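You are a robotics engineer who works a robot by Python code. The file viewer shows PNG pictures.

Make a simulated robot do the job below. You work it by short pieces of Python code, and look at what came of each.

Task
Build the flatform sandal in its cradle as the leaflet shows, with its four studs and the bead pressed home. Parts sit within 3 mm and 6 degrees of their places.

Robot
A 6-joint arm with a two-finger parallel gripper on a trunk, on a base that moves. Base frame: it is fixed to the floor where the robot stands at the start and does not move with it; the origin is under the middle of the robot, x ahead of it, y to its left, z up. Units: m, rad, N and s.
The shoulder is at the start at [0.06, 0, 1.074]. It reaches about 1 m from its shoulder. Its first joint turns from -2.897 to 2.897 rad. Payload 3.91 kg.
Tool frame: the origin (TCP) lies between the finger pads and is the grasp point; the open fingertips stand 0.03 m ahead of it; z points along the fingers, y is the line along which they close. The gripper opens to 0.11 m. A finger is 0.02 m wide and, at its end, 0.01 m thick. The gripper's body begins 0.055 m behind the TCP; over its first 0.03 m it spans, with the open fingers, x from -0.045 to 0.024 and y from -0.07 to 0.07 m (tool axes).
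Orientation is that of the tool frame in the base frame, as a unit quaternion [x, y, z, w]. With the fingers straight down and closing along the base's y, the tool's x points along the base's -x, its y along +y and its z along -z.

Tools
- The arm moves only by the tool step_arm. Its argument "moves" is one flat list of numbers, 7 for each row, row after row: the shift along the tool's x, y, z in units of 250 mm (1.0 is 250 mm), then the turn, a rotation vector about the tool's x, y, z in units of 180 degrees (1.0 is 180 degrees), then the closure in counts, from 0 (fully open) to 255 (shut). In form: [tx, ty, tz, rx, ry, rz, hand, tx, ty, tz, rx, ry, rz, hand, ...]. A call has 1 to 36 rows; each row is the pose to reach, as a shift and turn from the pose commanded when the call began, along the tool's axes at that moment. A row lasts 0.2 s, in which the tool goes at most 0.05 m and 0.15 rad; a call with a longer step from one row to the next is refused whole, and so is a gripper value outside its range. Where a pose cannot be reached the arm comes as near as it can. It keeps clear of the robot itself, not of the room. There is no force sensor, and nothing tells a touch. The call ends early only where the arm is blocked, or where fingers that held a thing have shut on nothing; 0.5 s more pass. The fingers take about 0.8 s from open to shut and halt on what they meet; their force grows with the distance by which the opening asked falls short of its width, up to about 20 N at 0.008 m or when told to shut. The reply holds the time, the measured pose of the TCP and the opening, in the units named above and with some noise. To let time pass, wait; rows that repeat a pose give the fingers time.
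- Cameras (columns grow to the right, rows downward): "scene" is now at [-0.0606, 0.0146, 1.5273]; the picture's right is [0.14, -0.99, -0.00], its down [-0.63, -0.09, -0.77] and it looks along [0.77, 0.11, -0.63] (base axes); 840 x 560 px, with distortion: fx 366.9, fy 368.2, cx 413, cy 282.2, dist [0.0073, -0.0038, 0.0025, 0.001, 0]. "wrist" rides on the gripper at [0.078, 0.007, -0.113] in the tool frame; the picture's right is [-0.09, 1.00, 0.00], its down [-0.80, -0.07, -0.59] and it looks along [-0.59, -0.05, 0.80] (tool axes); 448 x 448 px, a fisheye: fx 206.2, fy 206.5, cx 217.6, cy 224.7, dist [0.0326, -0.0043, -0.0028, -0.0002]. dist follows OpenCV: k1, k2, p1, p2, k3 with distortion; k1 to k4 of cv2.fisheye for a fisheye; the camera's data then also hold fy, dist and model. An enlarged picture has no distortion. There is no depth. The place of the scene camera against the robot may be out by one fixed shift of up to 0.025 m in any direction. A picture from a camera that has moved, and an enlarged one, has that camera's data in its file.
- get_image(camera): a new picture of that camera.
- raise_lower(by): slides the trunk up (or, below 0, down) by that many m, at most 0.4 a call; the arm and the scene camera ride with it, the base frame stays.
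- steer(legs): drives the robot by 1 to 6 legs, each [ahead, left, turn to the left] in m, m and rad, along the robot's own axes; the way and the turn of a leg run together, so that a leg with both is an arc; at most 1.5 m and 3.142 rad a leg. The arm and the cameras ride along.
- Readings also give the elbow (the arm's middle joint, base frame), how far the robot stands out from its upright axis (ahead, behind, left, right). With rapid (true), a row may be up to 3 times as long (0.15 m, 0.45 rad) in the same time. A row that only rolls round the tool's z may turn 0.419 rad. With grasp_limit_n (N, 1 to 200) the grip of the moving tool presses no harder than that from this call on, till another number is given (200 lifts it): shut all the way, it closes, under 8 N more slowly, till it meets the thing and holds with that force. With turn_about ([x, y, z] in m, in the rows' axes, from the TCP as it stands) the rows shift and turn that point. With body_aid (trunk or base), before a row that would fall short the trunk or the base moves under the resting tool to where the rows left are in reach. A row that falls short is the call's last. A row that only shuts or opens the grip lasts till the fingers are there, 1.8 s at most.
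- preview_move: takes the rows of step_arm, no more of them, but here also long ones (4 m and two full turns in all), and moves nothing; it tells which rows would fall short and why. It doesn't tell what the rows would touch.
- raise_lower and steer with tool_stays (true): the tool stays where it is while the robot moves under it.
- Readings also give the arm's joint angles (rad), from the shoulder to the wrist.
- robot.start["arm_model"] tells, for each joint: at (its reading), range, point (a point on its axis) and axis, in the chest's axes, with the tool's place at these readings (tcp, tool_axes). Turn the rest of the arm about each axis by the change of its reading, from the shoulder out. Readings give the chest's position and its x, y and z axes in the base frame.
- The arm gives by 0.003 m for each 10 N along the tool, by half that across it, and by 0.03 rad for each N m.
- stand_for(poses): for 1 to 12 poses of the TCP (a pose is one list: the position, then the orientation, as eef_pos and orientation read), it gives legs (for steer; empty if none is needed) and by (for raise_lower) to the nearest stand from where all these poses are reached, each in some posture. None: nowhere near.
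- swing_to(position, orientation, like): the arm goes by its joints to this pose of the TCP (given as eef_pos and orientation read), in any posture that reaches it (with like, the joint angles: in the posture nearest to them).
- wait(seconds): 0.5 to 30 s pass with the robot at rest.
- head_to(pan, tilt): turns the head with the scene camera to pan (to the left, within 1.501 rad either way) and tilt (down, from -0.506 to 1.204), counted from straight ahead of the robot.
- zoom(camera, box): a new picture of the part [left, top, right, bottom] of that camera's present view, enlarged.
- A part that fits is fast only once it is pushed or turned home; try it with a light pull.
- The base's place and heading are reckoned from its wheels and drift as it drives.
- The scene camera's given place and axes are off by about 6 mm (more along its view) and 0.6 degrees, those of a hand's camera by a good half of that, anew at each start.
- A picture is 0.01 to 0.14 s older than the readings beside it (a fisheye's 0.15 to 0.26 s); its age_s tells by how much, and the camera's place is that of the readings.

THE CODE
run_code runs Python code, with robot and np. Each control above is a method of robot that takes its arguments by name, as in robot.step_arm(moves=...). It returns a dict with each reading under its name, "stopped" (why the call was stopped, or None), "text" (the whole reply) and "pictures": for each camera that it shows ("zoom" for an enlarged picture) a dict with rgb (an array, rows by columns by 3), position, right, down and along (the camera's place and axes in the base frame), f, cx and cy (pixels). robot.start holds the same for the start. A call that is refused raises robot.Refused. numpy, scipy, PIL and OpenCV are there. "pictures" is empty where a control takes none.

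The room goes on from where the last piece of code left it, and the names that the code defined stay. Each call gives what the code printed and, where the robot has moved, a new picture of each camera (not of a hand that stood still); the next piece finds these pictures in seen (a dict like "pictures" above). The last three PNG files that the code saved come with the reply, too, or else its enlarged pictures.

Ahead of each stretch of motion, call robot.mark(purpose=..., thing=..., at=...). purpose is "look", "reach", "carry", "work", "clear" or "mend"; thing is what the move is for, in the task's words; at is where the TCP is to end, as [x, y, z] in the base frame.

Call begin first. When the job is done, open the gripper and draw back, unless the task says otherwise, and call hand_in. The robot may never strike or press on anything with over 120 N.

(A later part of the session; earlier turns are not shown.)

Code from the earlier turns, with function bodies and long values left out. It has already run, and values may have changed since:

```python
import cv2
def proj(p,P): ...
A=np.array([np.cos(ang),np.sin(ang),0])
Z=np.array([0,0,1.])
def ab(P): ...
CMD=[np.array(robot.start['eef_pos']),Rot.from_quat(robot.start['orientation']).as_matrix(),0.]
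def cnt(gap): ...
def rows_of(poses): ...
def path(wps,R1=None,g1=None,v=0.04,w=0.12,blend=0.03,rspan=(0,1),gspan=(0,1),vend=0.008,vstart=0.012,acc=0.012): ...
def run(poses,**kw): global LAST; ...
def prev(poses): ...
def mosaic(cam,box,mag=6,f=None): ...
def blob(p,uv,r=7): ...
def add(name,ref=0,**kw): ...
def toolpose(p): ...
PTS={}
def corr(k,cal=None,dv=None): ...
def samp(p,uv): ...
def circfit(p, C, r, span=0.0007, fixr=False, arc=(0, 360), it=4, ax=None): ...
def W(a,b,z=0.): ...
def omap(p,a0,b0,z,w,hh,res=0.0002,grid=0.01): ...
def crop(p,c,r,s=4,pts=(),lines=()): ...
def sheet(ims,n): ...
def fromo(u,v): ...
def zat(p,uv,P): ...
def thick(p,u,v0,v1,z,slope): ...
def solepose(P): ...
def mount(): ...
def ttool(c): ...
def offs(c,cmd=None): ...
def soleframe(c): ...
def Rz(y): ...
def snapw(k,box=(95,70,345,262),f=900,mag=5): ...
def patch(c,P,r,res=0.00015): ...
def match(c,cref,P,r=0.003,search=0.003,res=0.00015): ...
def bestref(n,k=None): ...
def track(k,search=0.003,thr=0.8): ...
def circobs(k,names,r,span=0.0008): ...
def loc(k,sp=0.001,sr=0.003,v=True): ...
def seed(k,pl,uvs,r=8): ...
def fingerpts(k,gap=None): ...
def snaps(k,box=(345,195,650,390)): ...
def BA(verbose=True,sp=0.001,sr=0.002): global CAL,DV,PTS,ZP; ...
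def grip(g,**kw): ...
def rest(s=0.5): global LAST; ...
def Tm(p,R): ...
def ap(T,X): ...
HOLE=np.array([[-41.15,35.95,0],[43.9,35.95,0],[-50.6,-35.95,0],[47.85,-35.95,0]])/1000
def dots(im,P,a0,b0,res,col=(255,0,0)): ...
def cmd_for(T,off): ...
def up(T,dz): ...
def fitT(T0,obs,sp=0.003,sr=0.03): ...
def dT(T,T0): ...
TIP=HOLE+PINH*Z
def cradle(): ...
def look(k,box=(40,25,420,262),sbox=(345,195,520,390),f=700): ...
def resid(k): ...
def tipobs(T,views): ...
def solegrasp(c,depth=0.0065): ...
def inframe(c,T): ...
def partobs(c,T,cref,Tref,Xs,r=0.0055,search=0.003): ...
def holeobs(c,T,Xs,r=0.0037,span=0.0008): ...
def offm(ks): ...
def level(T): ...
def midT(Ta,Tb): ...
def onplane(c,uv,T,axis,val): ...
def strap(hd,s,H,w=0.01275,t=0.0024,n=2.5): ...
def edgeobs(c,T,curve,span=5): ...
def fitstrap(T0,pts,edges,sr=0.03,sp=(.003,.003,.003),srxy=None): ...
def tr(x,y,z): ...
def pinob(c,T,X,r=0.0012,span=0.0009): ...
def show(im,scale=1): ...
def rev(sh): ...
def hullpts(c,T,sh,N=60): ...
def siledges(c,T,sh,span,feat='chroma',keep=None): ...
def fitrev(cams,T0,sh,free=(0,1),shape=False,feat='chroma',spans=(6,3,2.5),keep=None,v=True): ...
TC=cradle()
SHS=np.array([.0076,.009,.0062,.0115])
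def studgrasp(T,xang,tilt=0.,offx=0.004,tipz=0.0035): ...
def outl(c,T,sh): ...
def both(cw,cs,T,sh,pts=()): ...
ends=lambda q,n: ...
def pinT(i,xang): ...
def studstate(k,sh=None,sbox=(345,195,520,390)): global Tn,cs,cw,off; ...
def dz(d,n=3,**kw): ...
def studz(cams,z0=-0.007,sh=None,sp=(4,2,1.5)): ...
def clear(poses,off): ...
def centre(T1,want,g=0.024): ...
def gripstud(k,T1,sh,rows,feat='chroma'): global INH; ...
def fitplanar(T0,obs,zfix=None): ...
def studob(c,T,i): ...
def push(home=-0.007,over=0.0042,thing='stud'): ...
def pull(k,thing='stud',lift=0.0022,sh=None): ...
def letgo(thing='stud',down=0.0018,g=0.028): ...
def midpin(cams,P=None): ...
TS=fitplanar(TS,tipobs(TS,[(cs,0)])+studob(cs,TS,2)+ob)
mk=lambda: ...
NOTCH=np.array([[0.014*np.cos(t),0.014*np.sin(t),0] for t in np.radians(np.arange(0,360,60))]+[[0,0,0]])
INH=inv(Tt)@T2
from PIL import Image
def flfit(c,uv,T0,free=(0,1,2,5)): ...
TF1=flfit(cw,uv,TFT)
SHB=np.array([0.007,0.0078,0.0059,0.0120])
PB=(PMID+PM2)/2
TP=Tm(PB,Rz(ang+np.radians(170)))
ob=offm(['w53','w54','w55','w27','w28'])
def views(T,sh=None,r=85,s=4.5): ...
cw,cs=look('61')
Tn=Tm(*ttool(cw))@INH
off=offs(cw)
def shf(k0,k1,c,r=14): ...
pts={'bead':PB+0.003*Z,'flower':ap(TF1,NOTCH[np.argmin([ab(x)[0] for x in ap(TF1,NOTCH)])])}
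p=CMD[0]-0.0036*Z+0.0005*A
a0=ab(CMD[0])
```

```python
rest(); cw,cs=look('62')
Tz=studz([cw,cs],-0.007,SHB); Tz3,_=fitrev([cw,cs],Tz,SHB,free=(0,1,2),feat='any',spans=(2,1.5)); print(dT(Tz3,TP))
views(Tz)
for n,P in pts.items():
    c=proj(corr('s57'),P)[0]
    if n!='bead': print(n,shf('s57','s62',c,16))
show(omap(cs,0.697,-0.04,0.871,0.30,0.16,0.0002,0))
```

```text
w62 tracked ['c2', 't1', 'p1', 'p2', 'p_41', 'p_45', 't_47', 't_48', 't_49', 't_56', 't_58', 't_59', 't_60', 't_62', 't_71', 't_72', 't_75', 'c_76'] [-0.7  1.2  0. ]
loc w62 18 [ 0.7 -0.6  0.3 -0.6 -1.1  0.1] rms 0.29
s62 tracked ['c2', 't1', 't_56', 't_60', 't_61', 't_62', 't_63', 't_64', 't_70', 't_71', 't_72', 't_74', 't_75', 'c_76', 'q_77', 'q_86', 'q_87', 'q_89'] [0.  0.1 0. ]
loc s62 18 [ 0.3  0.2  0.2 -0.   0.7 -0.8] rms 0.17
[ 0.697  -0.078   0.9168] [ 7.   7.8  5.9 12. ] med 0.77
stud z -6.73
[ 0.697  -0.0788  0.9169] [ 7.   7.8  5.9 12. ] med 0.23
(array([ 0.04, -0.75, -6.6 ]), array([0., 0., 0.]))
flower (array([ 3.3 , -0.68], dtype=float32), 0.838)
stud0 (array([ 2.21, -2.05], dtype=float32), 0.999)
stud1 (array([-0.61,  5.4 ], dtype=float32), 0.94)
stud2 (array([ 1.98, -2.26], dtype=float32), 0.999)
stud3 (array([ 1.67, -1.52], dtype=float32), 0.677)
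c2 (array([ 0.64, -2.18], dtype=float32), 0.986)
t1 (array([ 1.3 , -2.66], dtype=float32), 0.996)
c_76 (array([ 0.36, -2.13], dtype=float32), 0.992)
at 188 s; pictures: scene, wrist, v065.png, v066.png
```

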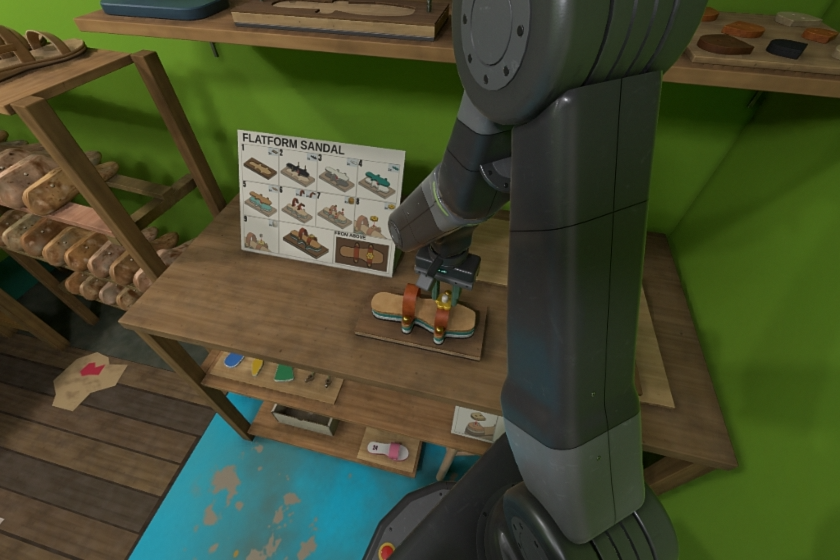

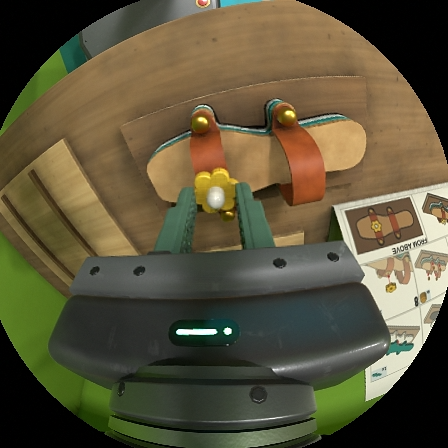

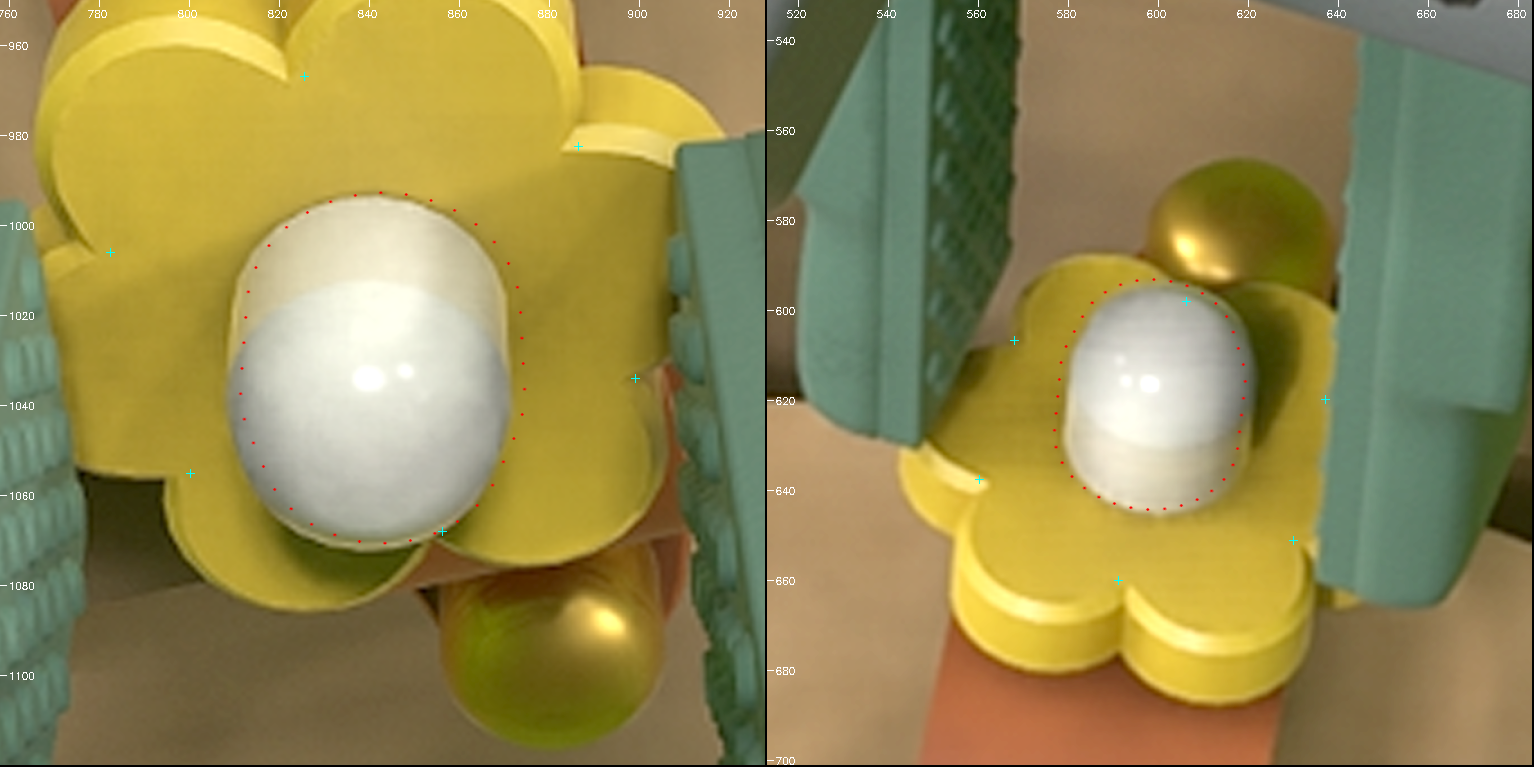

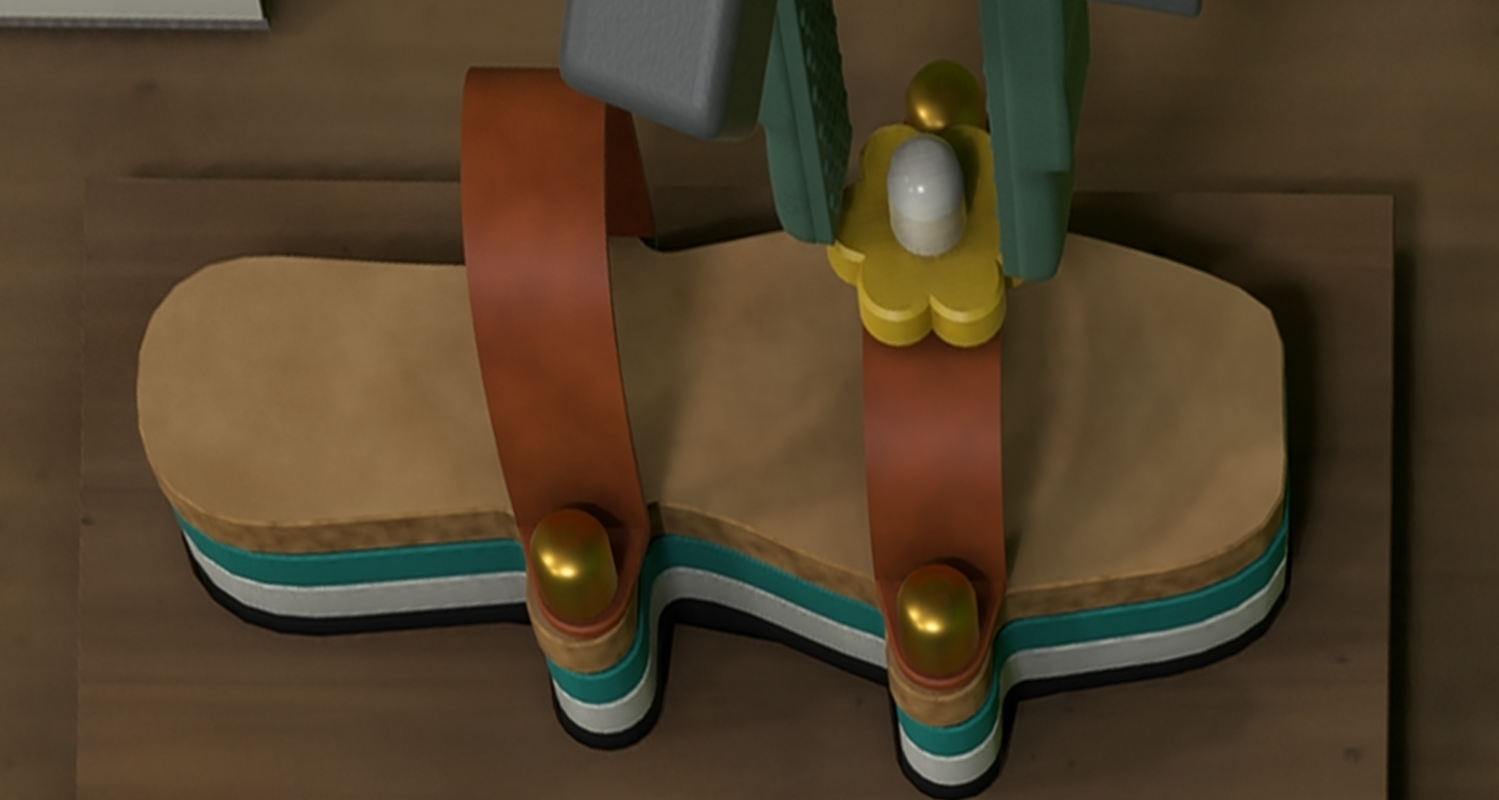

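```python
tgt=W(0.70,-0.17,1.09)
ps=path([W(a0[0],a0[1],a0[2]+0.075),tgt],None,0.,blend=0.04,gspan=(0.25,0.9)); prev(ps)
robot.mark(purpose='clear',thing='bead',at=tgt.tolist())
run(ps,grasp_limit_n=200); rest()
cw,cs=look('63')
r=robot.zoom(camera='scene',box=[350,265,500,365]); Image.fromarray(r['pictures']['zoom']['rgb']).save('f1.png')
r=robot.zoom(camera='scene',box=[232,125,412,280]); Image.fromarray(r['pictures']['zoom']['rgb']).resize((1400,1206),Image.LANCZOS).save('f2.png')
show(omap(cw,0.697,-0.04,0.871,0.30,0.2,0.0002,0))
```

```text
every row is in reach
n 7 t 190.3 stop None ab [ 0.6984 -0.1685  1.0936] err mm [-1.6  1.5  3.6] rot deg [0.13 0.17 0.03] gap 0.1101
w63 tracked ['c1', 'c2', 'c3', 't1', 't2', 'p1', 'p2', 'p4', 'p_38', 'p_39', 'p_40', 'p_41', 'p_44', 'p_45', 't_47', 't_48', 't_49', 'c_52', 't_56', 't_58', 't_59', 't_60', 't_61', 't_62', 't_63', 't_64', 't_65', 'q_66', 'q_69', 't_70', 't_71', 't_72', 't_74', 't_75', 'c_76', 'q_77', 'q_86', 'q_87', 'q_88', 'q_89'] [ 0.4 -1.1  0. ]
loc w63 40 [-0.4  0.6  0.2  0.8  1.1 -0.9] rms 0.24
s63 tracked ['c2', 't1', 't_47', 't_48', 't_56', 't_59', 't_60', 't_61', 't_62', 't_63', 't_64', 'q_66', 'q_67', 'q_68', 'q_69', 't_70', 't_71', 't_72', 't_74', 't_75', 'c_76', 'q_77', 'q_78', 'q_79', 'q_84', 'q_85', 'q_86', 'q_87', 'q_88', 'q_89'] [0.1 0.1 0. ]
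loc s63 30 [ 0.2  0.2  0.1 -0.   0.5 -0.7] rms 0.28
at 191 s; pictures: scene, wrist, f1.png, f2.png, v067.png
```

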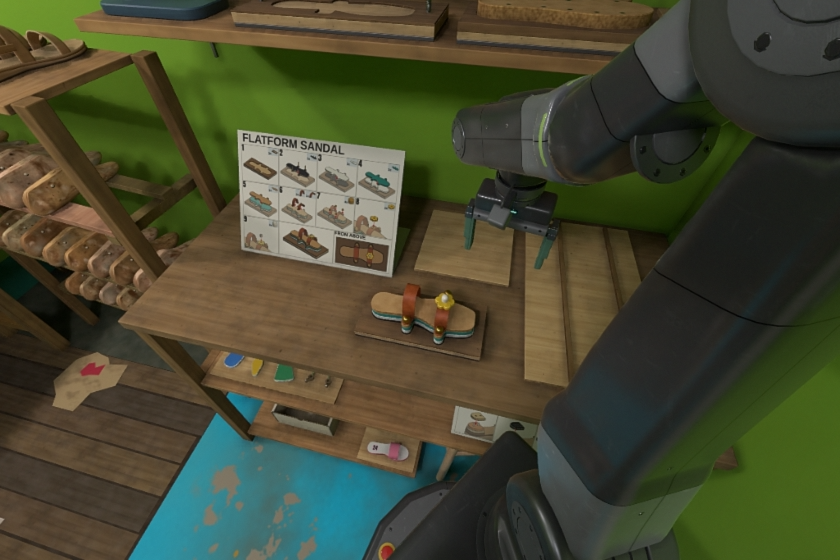

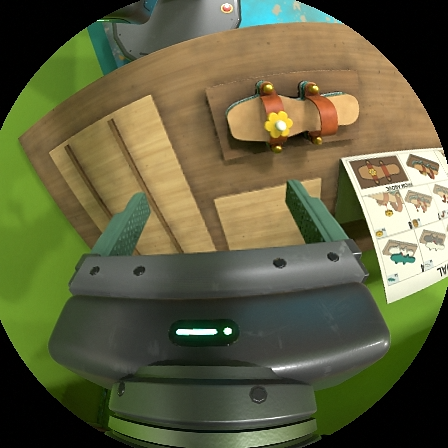

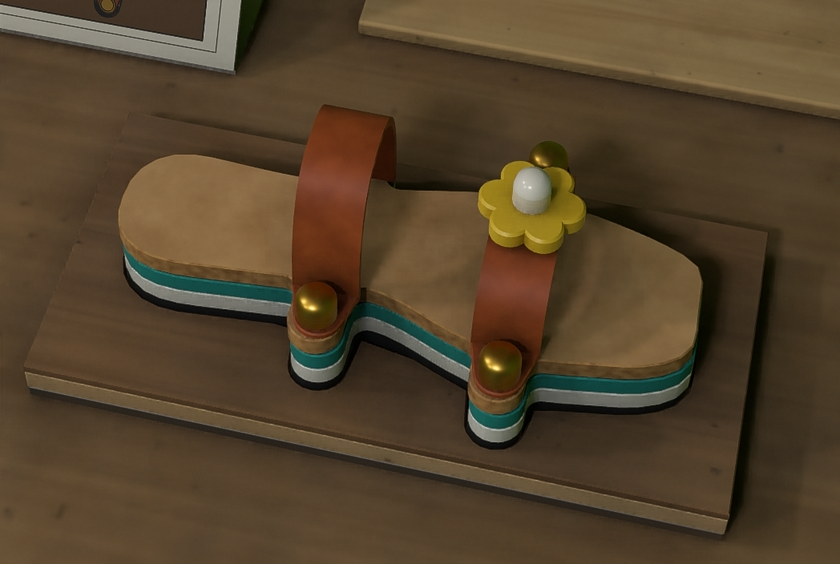

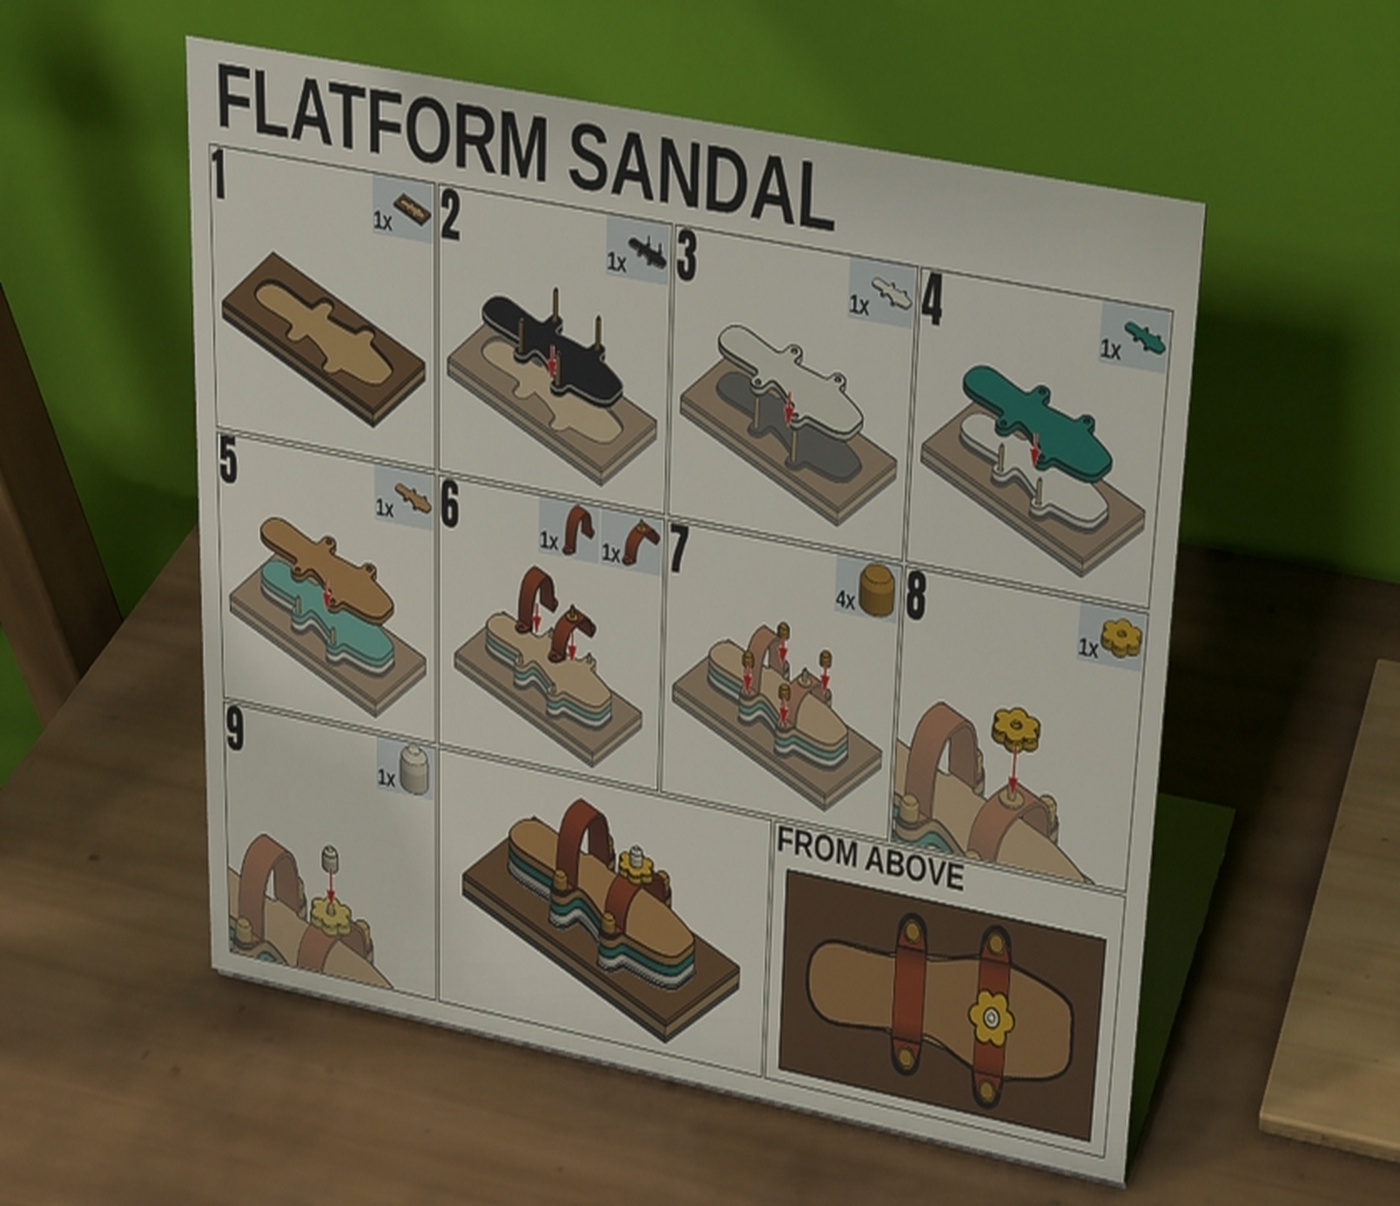

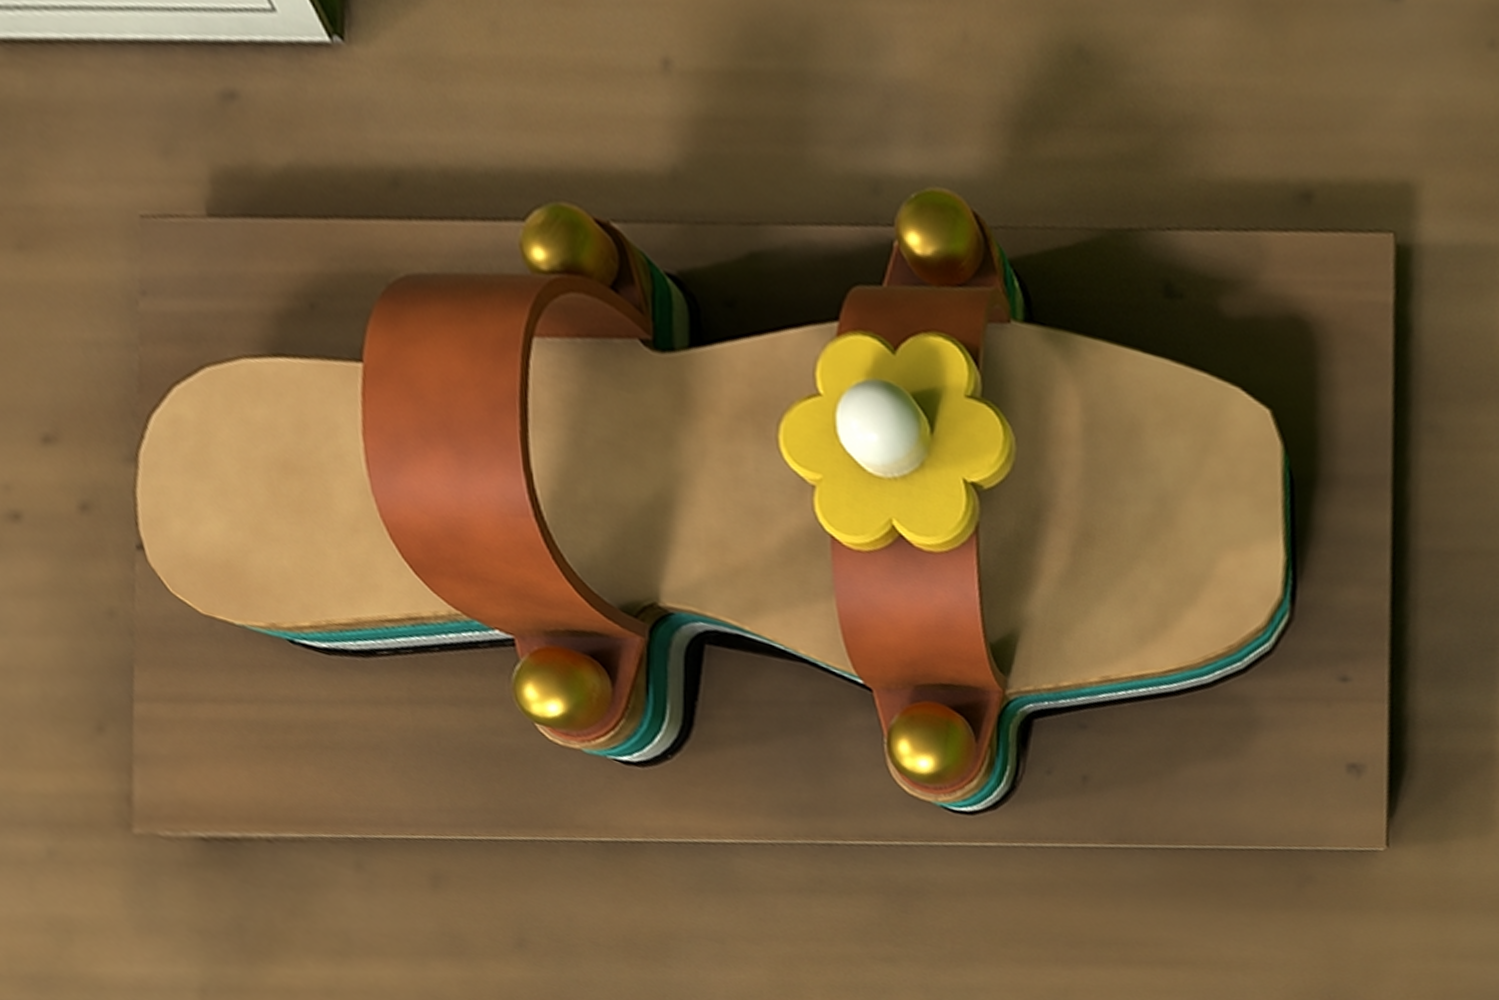

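```python
for i in range(4):
    T0=Tm(ap(TC,TIP[i])-0.007*Z,np.eye(3)); cams=[cw,cs] if i in(0,2) else [cw]
    T_,_=fitrev(cams,T0,SHS,free=(0,1,2) if len(cams)==2 else (0,1),spans=(3,2,1.5),v=False); print('stud',i,dT(T_,T0)[0])
T0=Tm(ap(TC,HOLE[2:].mean(0)+[0,0,0.0267+0.0515-0.007]),np.eye(3))
T_,_=fitrev([cw,cs],T0,SHB,free=(0,1,2),feat='any',spans=(3,2,1.5),v=False); print('bead',dT(T_,T0)[0])
r=robot.zoom(camera='scene',box=[330,228,395,278]); im=r['pictures']['zoom']['rgb']
show(sheet([np.clip(255*(im/255.)**0.7,0,255).astype(np.uint8),omap(cw,0.697,-0.078,0.9162,0.06,0.06,0.0001,0.01)],2))
```

```text
stud 0 [-0.13  0.37 -0.87]
stud 1 [-0.64  0.11  0.  ]
stud 2 [-0.32  0.34 -0.56]
stud 3 [-0.54 -0.13  0.  ]
bead [0.1  0.24 0.74]
at 191 s; pictures: v068.png
```

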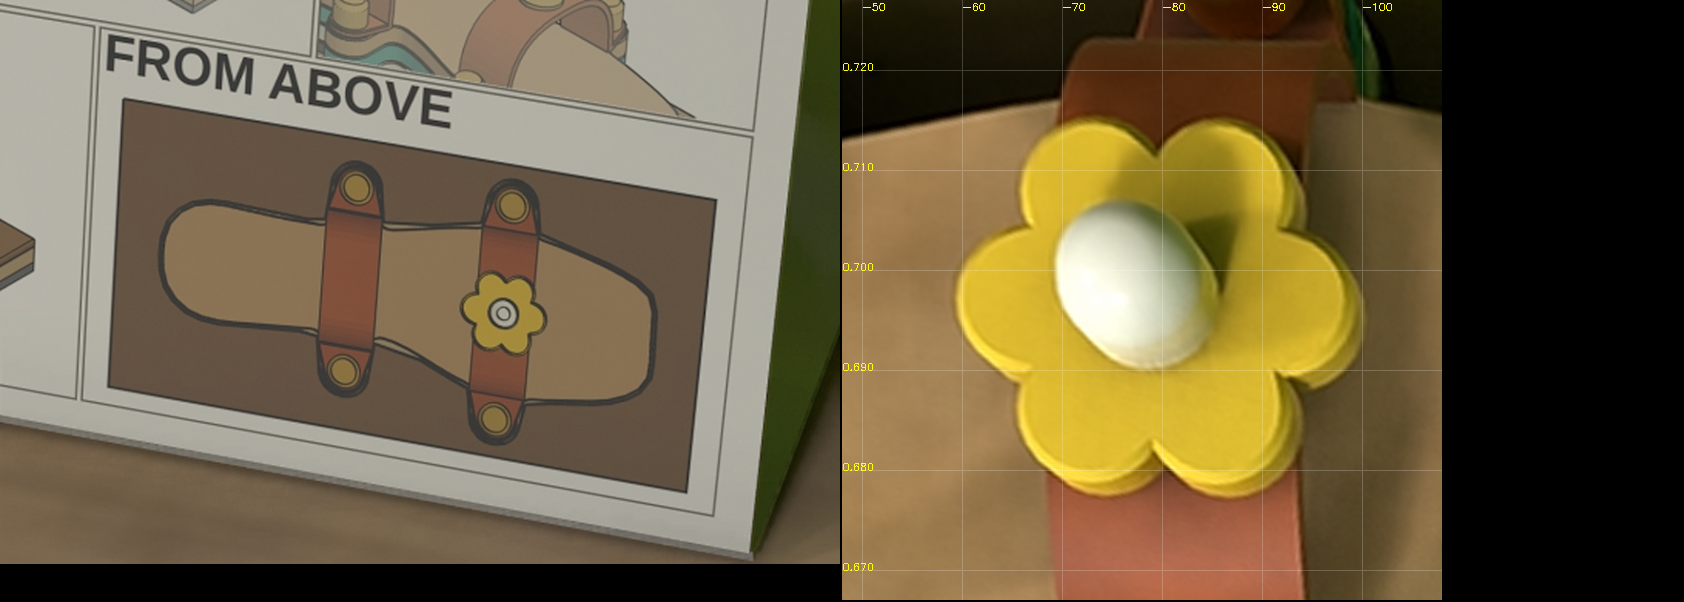

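Request:
hand_in()

```text
Handed in.
```

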